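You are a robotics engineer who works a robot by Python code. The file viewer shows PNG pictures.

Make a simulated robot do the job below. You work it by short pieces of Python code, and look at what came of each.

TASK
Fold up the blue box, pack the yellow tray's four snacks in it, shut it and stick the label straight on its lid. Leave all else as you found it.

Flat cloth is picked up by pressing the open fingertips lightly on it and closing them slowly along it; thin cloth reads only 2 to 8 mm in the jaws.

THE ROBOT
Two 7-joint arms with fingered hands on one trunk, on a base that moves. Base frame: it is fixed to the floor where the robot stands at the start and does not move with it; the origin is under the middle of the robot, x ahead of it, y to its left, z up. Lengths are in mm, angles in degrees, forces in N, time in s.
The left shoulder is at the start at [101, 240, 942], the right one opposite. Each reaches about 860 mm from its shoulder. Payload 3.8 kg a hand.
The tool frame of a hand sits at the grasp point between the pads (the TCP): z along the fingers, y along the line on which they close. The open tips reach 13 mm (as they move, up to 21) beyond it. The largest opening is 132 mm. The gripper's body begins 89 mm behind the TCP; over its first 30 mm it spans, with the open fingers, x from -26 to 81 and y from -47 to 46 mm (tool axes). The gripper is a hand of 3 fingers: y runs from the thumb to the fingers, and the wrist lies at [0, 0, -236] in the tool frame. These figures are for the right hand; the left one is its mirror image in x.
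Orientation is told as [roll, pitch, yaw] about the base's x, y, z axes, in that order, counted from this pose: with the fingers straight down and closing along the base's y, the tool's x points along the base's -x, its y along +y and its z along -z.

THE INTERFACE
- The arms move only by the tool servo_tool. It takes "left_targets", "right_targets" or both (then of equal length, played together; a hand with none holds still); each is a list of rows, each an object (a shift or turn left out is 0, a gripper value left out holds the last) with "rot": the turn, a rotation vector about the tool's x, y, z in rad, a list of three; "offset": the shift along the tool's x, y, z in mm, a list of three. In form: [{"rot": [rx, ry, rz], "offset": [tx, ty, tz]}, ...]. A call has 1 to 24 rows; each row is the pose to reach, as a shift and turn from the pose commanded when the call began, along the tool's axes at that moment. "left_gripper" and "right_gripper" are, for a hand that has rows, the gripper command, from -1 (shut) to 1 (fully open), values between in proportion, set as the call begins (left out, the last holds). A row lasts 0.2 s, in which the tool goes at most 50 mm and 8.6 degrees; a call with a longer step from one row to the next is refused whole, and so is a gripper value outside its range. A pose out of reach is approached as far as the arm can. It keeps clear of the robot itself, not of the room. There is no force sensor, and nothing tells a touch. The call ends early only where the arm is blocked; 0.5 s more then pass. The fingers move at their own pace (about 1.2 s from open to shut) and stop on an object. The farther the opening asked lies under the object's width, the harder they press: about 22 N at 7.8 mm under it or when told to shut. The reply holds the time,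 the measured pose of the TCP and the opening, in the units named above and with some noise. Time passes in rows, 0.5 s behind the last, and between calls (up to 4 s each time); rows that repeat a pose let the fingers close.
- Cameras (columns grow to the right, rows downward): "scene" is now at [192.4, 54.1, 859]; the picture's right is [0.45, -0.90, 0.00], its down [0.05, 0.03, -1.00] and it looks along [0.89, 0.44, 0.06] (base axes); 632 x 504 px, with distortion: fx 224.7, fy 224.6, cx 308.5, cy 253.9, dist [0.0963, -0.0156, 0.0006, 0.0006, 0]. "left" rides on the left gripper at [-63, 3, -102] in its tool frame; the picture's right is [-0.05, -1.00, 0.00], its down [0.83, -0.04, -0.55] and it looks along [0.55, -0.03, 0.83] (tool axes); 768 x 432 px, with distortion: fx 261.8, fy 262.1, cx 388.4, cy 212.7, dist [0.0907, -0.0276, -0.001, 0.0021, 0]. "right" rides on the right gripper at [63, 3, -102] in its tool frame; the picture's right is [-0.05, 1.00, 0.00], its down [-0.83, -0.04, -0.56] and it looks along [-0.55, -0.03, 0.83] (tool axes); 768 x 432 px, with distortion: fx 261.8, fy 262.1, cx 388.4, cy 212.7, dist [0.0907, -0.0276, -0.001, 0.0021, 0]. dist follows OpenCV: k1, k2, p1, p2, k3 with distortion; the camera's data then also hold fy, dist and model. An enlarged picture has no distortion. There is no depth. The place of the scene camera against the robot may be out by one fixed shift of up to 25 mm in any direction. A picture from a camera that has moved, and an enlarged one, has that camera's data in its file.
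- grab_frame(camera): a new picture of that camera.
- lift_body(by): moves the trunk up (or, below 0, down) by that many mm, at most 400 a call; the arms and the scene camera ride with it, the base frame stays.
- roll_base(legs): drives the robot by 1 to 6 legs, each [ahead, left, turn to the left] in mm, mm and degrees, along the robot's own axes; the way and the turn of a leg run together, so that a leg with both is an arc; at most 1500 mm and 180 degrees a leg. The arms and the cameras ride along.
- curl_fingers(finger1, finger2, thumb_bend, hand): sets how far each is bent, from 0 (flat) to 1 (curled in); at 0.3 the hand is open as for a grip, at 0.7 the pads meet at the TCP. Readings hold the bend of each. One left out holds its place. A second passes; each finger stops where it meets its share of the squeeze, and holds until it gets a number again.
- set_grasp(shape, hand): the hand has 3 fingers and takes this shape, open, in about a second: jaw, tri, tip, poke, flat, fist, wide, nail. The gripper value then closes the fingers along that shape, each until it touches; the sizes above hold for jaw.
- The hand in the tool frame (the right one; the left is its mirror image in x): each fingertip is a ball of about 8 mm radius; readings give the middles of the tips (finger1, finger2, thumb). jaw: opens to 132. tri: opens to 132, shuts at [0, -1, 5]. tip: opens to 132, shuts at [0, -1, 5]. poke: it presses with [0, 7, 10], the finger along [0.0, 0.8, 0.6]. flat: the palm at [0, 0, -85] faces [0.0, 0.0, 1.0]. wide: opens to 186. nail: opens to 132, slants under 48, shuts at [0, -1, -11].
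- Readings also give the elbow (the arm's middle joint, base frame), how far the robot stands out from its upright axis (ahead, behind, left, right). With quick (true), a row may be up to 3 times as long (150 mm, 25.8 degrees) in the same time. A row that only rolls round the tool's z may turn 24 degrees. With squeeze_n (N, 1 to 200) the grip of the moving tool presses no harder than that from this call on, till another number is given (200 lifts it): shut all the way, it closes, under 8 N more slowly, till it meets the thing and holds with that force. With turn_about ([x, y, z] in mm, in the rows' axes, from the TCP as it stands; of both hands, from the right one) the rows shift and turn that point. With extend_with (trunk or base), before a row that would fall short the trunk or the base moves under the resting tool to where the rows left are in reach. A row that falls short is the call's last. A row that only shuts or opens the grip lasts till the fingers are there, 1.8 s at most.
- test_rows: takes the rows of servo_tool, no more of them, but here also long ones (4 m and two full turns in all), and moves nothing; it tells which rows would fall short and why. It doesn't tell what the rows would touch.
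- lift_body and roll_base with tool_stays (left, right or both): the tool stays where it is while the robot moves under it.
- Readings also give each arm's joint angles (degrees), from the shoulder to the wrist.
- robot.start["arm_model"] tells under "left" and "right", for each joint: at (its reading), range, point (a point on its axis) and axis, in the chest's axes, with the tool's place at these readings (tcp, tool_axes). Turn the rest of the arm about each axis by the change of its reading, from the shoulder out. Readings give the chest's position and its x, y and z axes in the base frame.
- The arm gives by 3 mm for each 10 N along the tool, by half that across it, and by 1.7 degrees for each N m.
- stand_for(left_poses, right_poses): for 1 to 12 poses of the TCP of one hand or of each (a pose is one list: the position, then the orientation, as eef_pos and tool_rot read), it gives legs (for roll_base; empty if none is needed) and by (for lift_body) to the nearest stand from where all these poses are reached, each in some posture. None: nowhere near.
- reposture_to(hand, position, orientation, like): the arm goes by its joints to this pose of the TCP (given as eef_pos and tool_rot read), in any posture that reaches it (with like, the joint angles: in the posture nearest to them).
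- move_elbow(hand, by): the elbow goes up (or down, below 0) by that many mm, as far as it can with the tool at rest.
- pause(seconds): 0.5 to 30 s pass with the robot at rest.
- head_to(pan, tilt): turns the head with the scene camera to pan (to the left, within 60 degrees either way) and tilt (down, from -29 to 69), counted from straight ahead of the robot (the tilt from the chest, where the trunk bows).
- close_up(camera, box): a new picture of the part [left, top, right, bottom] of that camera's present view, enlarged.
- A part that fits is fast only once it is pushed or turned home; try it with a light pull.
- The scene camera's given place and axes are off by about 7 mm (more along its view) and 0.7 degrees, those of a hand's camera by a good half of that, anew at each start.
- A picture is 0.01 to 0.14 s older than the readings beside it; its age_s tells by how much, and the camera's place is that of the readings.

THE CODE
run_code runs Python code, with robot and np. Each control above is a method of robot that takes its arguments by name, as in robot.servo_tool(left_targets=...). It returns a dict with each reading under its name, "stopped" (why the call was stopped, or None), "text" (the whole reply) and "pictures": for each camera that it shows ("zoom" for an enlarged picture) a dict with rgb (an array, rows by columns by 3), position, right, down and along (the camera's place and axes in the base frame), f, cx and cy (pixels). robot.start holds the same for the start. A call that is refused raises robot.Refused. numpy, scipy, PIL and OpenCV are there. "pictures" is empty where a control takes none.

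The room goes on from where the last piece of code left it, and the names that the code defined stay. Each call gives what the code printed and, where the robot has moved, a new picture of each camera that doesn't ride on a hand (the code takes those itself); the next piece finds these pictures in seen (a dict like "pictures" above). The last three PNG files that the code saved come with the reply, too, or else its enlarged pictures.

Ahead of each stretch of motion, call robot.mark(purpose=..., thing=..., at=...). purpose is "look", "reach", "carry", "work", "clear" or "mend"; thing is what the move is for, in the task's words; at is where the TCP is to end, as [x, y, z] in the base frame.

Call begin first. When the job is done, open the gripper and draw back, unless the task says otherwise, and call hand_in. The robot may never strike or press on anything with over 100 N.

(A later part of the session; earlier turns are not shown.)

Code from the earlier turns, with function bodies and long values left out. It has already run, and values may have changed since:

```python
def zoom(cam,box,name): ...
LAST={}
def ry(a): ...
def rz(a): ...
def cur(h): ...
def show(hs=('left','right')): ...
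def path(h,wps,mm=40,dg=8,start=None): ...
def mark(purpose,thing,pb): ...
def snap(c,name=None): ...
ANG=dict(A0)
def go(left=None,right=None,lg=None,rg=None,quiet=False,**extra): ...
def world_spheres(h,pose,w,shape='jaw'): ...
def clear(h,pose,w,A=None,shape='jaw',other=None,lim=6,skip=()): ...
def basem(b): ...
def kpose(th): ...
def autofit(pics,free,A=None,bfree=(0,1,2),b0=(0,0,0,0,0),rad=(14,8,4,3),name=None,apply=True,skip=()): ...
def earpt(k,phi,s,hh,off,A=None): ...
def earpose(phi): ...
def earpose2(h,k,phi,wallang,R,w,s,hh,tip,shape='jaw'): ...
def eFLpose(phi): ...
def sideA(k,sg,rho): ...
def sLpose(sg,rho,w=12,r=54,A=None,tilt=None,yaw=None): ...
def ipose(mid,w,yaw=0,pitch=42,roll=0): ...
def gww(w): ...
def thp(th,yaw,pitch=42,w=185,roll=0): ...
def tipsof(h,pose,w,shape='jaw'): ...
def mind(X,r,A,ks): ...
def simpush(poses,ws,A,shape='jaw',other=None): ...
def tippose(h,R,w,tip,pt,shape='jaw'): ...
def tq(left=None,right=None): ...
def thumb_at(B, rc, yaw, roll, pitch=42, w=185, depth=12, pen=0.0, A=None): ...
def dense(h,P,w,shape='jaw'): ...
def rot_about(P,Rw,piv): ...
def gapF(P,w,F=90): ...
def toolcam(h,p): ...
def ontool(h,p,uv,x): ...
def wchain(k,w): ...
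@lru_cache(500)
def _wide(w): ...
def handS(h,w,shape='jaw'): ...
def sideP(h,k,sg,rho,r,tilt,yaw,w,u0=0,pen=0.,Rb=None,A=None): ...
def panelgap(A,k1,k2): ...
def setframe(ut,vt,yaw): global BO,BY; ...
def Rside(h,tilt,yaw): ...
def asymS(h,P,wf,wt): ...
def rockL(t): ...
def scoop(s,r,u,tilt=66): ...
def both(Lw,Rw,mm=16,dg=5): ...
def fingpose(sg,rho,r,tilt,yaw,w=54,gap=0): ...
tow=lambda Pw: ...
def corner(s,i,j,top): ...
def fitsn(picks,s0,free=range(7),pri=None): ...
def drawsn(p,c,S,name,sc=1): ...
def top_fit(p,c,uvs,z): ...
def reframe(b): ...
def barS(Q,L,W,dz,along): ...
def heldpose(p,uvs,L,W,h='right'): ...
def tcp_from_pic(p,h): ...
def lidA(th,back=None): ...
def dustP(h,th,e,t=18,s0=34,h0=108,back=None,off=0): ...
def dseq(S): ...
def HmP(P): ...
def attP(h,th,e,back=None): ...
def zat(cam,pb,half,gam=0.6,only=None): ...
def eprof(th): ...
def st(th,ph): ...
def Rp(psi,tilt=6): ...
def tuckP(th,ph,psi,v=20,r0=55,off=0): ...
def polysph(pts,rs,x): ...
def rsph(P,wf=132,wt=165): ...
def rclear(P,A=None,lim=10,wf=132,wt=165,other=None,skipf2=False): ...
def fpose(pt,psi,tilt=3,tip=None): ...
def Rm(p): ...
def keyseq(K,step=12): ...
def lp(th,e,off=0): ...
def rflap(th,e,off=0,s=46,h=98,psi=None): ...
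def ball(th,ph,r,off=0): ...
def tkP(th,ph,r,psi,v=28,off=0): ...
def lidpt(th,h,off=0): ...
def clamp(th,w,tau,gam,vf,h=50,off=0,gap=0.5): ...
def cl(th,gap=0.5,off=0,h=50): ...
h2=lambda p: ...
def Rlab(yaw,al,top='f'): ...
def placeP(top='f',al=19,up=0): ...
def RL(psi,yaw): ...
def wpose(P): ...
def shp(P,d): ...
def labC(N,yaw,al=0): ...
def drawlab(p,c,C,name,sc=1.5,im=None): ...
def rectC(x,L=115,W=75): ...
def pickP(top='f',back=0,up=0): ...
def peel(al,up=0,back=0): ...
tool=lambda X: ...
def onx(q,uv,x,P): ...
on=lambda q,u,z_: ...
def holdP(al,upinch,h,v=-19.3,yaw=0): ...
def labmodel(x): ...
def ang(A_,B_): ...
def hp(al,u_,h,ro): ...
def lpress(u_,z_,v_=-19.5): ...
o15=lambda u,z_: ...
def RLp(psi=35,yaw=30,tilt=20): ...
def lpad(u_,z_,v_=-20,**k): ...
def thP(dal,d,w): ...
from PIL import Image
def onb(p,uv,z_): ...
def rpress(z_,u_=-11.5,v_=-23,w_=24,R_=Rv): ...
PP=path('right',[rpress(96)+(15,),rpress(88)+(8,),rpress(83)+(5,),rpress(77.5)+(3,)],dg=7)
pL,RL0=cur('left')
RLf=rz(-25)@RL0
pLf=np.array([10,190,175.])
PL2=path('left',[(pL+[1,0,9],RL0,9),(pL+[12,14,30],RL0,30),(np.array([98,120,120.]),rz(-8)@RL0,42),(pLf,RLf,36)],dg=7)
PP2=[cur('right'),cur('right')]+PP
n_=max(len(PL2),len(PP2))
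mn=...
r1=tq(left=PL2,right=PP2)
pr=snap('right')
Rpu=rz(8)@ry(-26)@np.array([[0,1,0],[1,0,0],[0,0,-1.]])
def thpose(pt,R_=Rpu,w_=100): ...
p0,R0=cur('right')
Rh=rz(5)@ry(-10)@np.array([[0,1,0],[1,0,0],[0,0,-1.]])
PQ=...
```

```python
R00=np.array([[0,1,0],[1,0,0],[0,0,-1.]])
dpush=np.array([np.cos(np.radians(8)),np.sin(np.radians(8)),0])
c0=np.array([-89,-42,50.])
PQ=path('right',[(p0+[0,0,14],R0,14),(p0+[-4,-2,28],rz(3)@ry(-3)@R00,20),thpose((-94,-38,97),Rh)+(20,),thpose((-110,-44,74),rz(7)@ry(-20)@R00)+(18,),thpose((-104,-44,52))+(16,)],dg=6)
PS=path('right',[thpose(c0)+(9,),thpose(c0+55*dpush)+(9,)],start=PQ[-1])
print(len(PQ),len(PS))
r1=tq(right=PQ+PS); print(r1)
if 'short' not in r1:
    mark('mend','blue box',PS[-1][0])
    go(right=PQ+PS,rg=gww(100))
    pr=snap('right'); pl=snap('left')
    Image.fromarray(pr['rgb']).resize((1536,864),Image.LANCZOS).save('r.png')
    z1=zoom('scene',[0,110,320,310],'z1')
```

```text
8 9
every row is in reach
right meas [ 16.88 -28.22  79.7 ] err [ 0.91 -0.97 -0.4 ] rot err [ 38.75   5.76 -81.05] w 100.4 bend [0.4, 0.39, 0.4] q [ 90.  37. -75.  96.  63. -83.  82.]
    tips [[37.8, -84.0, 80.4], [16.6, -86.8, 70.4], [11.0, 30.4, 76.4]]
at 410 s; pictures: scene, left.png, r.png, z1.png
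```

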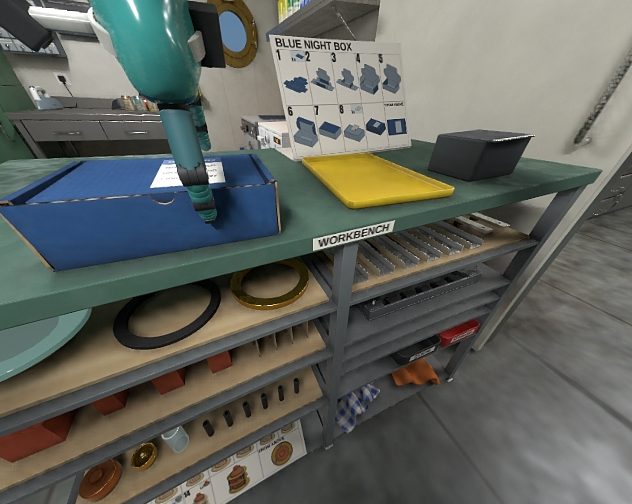

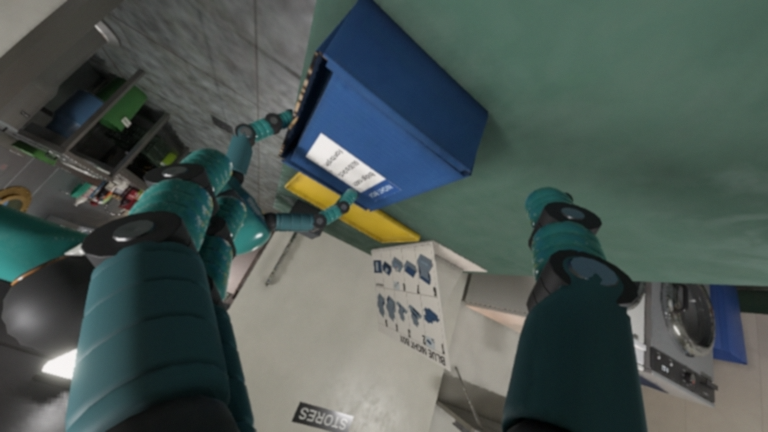

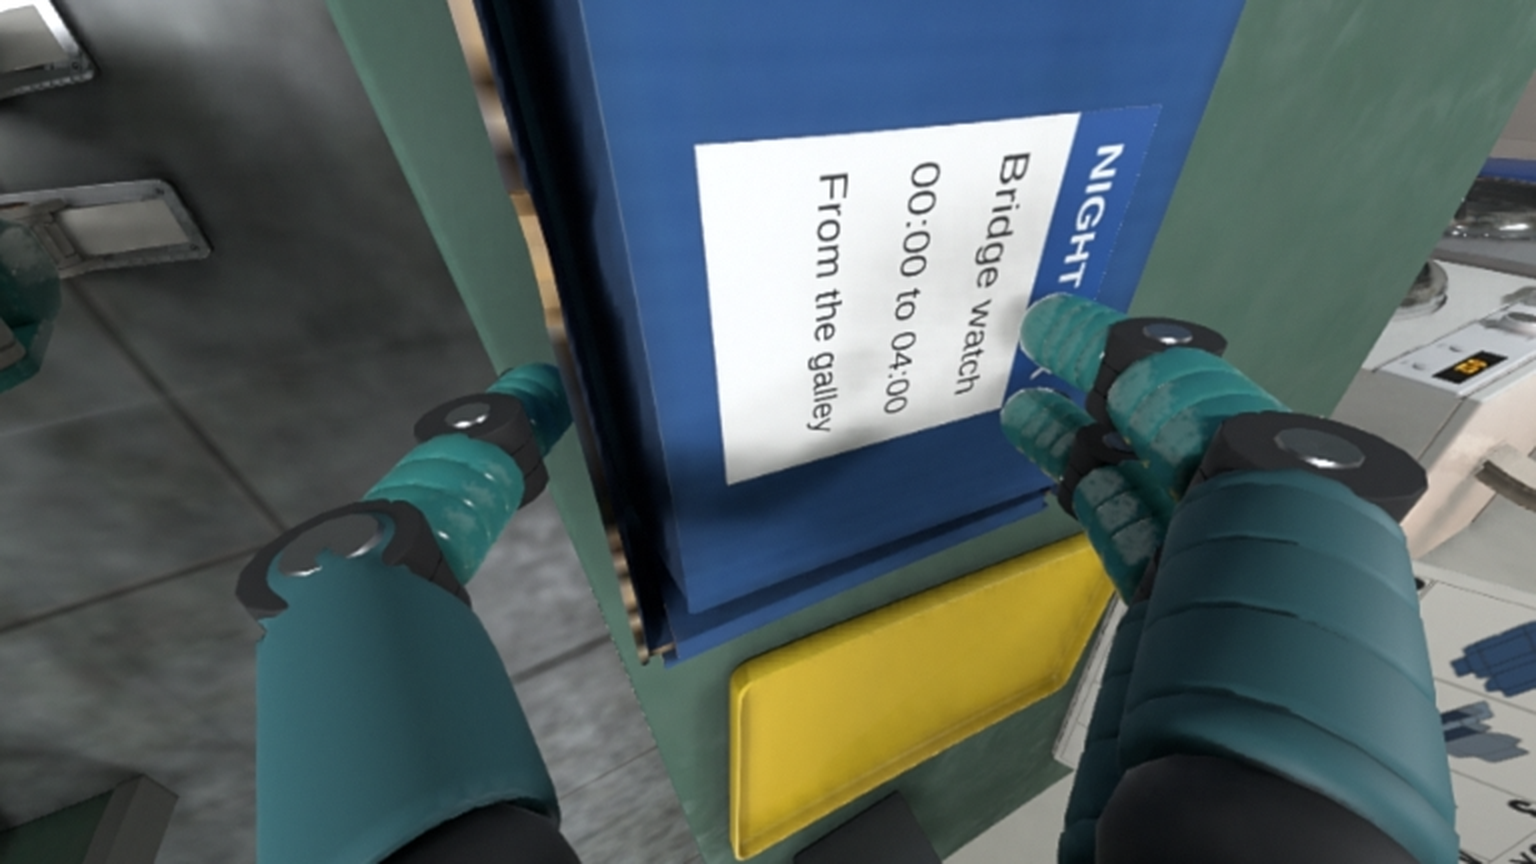

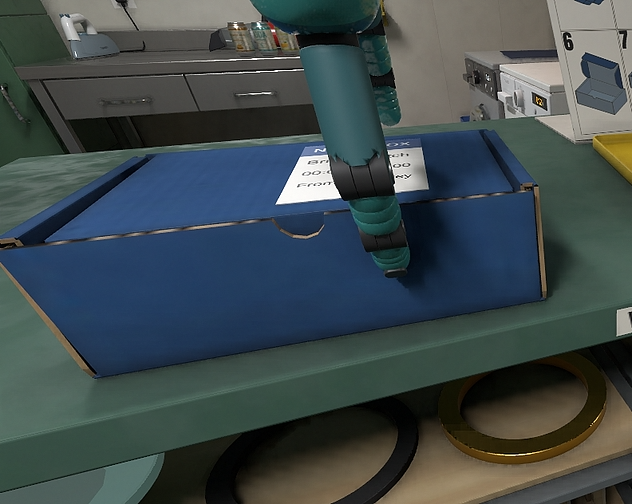

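```python
import types
def names(co):
    s=set(co.co_names)
    for c in co.co_consts:
        if isinstance(c,types.CodeType): s|=names(c)
    return s
mine={'R00','c0','dpush','PQ','PS','Rh','Rpu','R0','p0','pL','RL0','Rv','Pp','PP','OL','pr','pl','z1','z2','z3','r1','mn','P','h','w','t','f','n','sh','nm','RLf','pLf','camL','PL2','PP2'}
for k,v in list(globals().items()):
    if isinstance(v,types.FunctionType):
        u=names(v.__code__)&mine
        if u: print(k,u)
print({k:LAST[k] for k in LAST if 'right' in k and ('pos' in k or 'rot' in k or 'tip' in k)})
```

```text
rpy2R {'R00'}
R2rpy {'R00'}
rockL {'P'}
{'right_eef_pos': [576.0, 287.1, 958.8], 'right_tool_rot': [25.6, 0.0, -102.3], 'right_fingertips': [[12.0, 58.1, 5.0], [-11.6, 58.0, 4.7], [0.7, -58.9, 4.0]]}
at 410 s; pictures: none, as the robot has not moved
```

```python
RVERT=np.array([[0,1,0],[1,0,0],[0,0,-1.]])
R00=np.diag([-1.,1,-1])
show()
print(ANG)
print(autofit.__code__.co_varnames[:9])
```

```text
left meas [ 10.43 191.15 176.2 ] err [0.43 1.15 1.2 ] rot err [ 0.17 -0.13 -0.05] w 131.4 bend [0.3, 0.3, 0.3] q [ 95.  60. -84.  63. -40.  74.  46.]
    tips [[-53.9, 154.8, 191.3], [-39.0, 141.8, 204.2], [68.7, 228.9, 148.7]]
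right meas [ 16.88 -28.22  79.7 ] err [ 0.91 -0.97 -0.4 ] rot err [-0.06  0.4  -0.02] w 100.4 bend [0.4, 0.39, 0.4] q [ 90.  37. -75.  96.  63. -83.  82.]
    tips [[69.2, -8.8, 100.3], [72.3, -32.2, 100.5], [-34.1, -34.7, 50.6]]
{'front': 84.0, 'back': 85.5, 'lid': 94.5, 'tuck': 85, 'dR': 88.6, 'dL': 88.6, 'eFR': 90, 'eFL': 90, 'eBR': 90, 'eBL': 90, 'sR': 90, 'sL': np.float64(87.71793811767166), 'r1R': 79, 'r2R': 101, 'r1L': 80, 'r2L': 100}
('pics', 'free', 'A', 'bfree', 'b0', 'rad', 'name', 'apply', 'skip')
at 410 s; pictures: none, as the robot has not moved
```

```python
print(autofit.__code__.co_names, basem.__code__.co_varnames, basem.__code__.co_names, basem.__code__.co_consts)
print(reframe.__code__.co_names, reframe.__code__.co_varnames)
zr=zoom('right',[320,30,620,270],'zr')
zl=zoom('left',[260,0,520,230],'zl')
```

```text
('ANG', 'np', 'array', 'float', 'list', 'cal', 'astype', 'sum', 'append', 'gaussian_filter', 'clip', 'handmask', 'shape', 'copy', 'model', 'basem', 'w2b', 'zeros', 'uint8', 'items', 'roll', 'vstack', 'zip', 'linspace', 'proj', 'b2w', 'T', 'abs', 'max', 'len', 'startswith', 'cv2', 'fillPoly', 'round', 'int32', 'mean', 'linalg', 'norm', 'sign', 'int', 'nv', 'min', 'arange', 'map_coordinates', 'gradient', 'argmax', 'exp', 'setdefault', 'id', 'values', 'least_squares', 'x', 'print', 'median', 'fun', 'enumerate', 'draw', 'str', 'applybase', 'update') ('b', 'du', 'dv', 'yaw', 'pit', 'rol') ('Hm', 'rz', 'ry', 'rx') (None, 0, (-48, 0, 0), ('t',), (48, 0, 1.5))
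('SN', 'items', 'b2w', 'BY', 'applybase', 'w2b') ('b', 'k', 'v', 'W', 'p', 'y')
at 410 s; pictures: zr.png, zl.png
```

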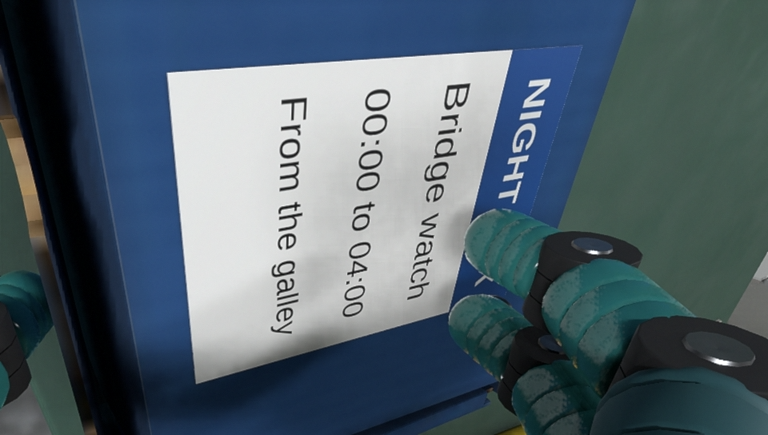

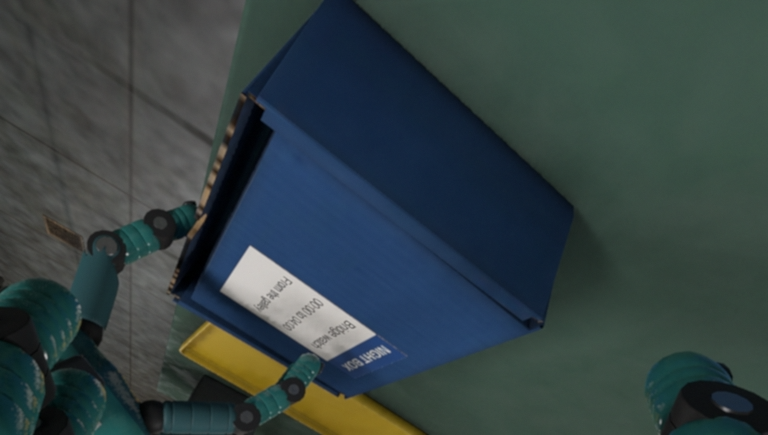

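```python
import cv2
im=zr['rgb'].astype(float); g_=im.mean(2)
from scipy.ndimage import gaussian_filter, map_coordinates
def edge(p,a,b,rad=5,n=30,mode='grad'):
    g=gaussian_filter(p['rgb'].astype(float),(0.8,0.8,0)).sum(2)
    a=np.array(a,float);b=np.array(b,float);d=(b-a)/np.linalg.norm(b-a);nn=np.array([-d[1],d[0]])
    out=[]
    s=np.arange(-rad,rad+.01,.25)
    for t_ in np.linspace(0.04,.96,n):
        c=a+t_*(b-a); X=c[None]+s[:,None]*nn
        v=map_coordinates(g,[X[:,1],X[:,0]],order=1)
        sc=np.abs(np.gradient(v)) if mode=='grad' else v-np.linspace(v[0],v[-1],len(v))
        out.append(X[np.argmax(sc)])
    return np.array(out)
def line3(p,E,z_=74.6):
    Q=np.array([onb(p,e,z_)[:2] for e in E]); m=Q.mean(0)
    U,S,V=np.linalg.svd(Q-m); d=V[0]; 
    res=(Q-m)@V[1]
    a=np.degrees(np.arctan2(d[1],d[0])); a=(a+45)%90-45
    return m,d,a,res
for nm_,a_,b_,md in (('label left',(167,72),(513,50),'grad'),('label right',(196,383),(445,314),'grad'),('label near',(167,72),(196,383),'grad'),('band',(513,50),(476,205),'grad'),('lid front',(76,5),(143,400),'ridge'),('lid back',(634,3),(556,222),'grad')):
    E=edge(zr,a_,b_,mode=md); m,d,a,res=line3(zr,E)
    print(nm_,np.round(m,1),'angle',round(a,2),'res',np.round(np.abs(res).max(),2))
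for nm_,px in (('NL',(167,72)),('NR',(196,383)),('FL',(582,45))): print(nm_,np.round(onb(zr,px,74.6),1))
```

```text
label left [38.3 28.1] angle 5.97 res 0.09
label right [ 46.5 -46. ] angle 4.48 res 0.1
label near [ 1.5 -7.9] angle 6.05 res 0.09
band [89.4 14.7] angle 5.85 res 0.16
lid front [-13.3  -2.4] angle 6.44 res 0.09
lid back [132.3  18.4] angle 5.96 res 0.13
NL [-1.8 24.  74.6]
NR [  6.  -49.   74.6]
FL [113.8  35.9  74.6]
at 410 s; pictures: none, as the robot has not moved
```

```python
pq,Rq=cur('right')
Rend=rz(8)@ry(-15)@RVERT
PE=path('right',[(pq+[-8,-1,8],Rq,12),(pq+[-30,-12,55],Rq,28),(np.array([-80,-150,215.]),Rend,40)],dg=6)
r1=tq(right=PE); print(len(PE),r1)
if 'short' not in r1:
    mark('clear','blue box',PE[-1][0])
    go(right=PE,rg=1.0)
    show()
    pr=snap('right'); pl=snap('left')
    z1=zoom('scene',[0,110,320,310],'z1')
    zl=zoom('left',[260,0,520,230],'zl')
```

```text
7 every row is in reach
right meas [ -79.91 -152.58  213.2 ] err [ 0.09 -2.58 -1.8 ] rot err [ 0.21 -0.07  0.18] w 184.2 bend [0.03, 0.04, 0.0] q [ 96.  62. -60. 119.  92. -96.  81.]
    tips [[11.4, -127.7, 250.7], [14.9, -151.6, 249.7], [-181.6, -167.5, 202.1]]
left meas [ 10.46 192.23 174.4 ] err [ 0.46  2.23 -0.6 ] rot err [ 0.04 -0.15 -0.1 ] w 131.4 bend [0.3, 0.3, 0.3] q [ 94.  59. -84.  62. -40.  75.  46.]
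    tips [[-53.9, 156.0, 189.6], [-39.0, 143.0, 202.5], [68.8, 229.8, 146.8]]
right meas [ -79.91 -152.58  213.2 ] err [ 0.09 -2.58 -1.8 ] rot err [ 0.21 -0.07  0.18] w 184.2 bend [0.03, 0.04, 0.0] q [ 96.  62. -60. 119.  92. -96.  81.]
    tips [[11.4, -127.7, 250.7], [14.9, -151.6, 249.7], [-181.6, -167.5, 202.1]]
at 412 s; pictures: scene, left.png, z1.png, zl.png
```

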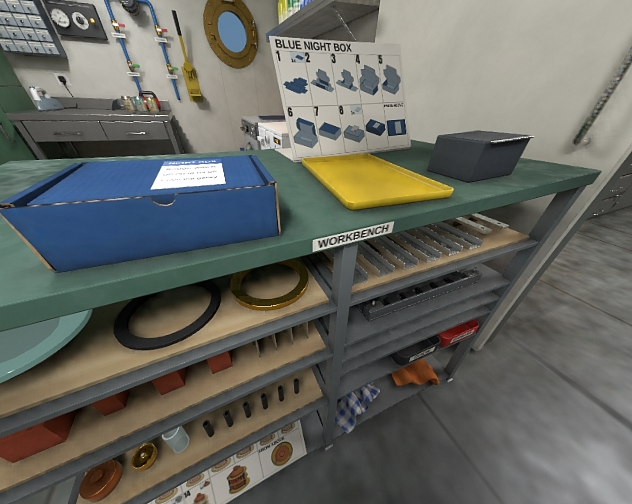

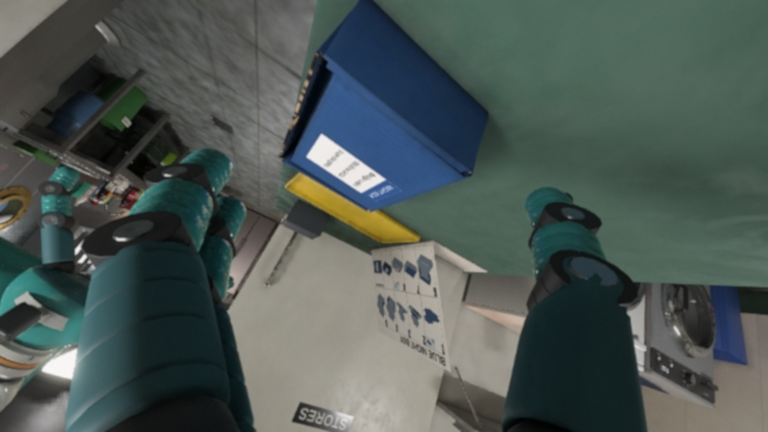

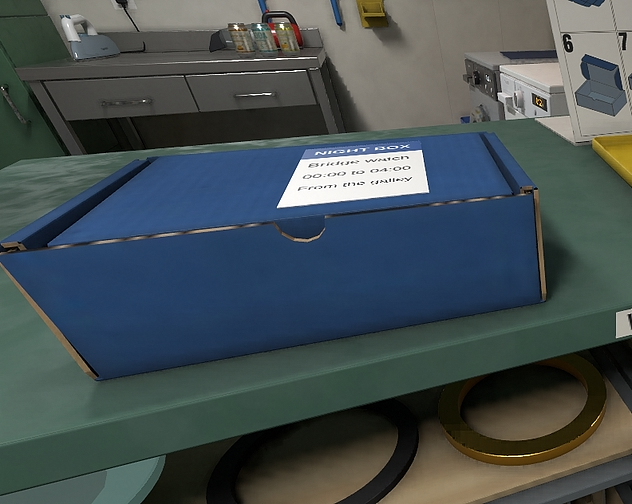

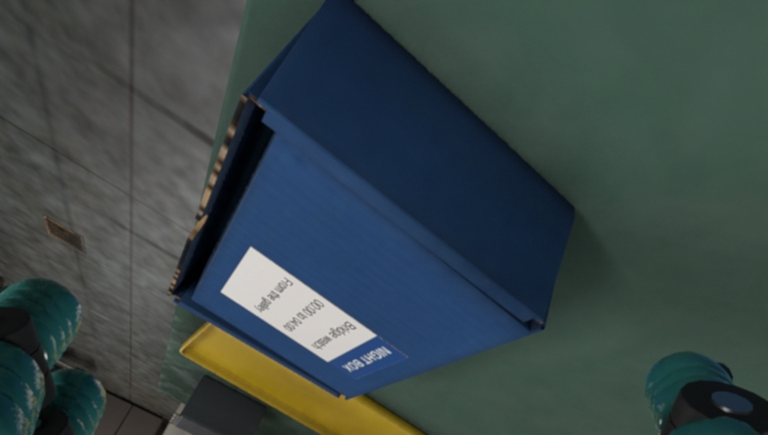

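```python
za=zoom('scene',[280,95,420,160],'za')
zb=zoom('scene',[135,140,245,205],'zb')
zc=zoom('scene',[290,110,560,230],'zc')
```

```text
at 412 s; pictures: za.png, zb.png, zc.png
```

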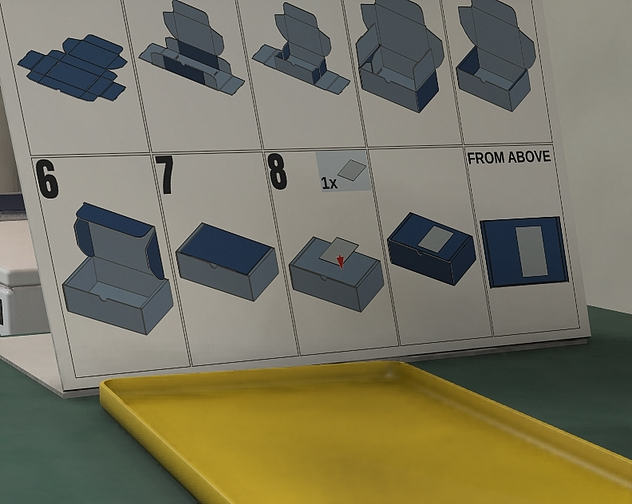

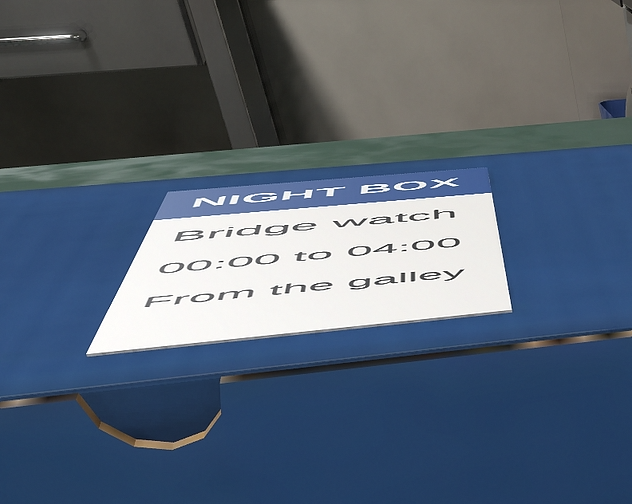

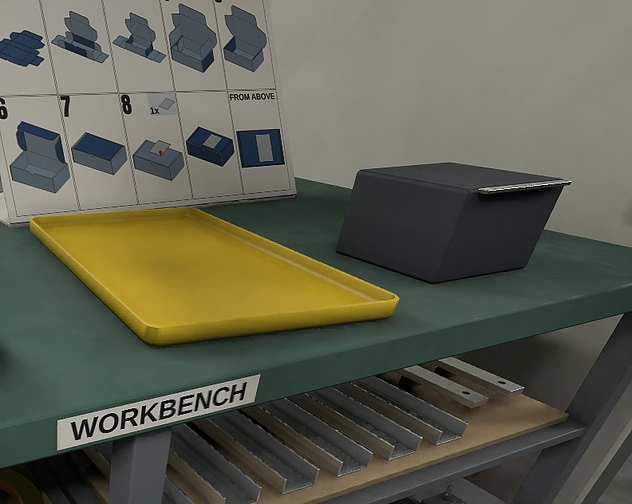

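Request:
hand_in()

```text
Handed in.
```

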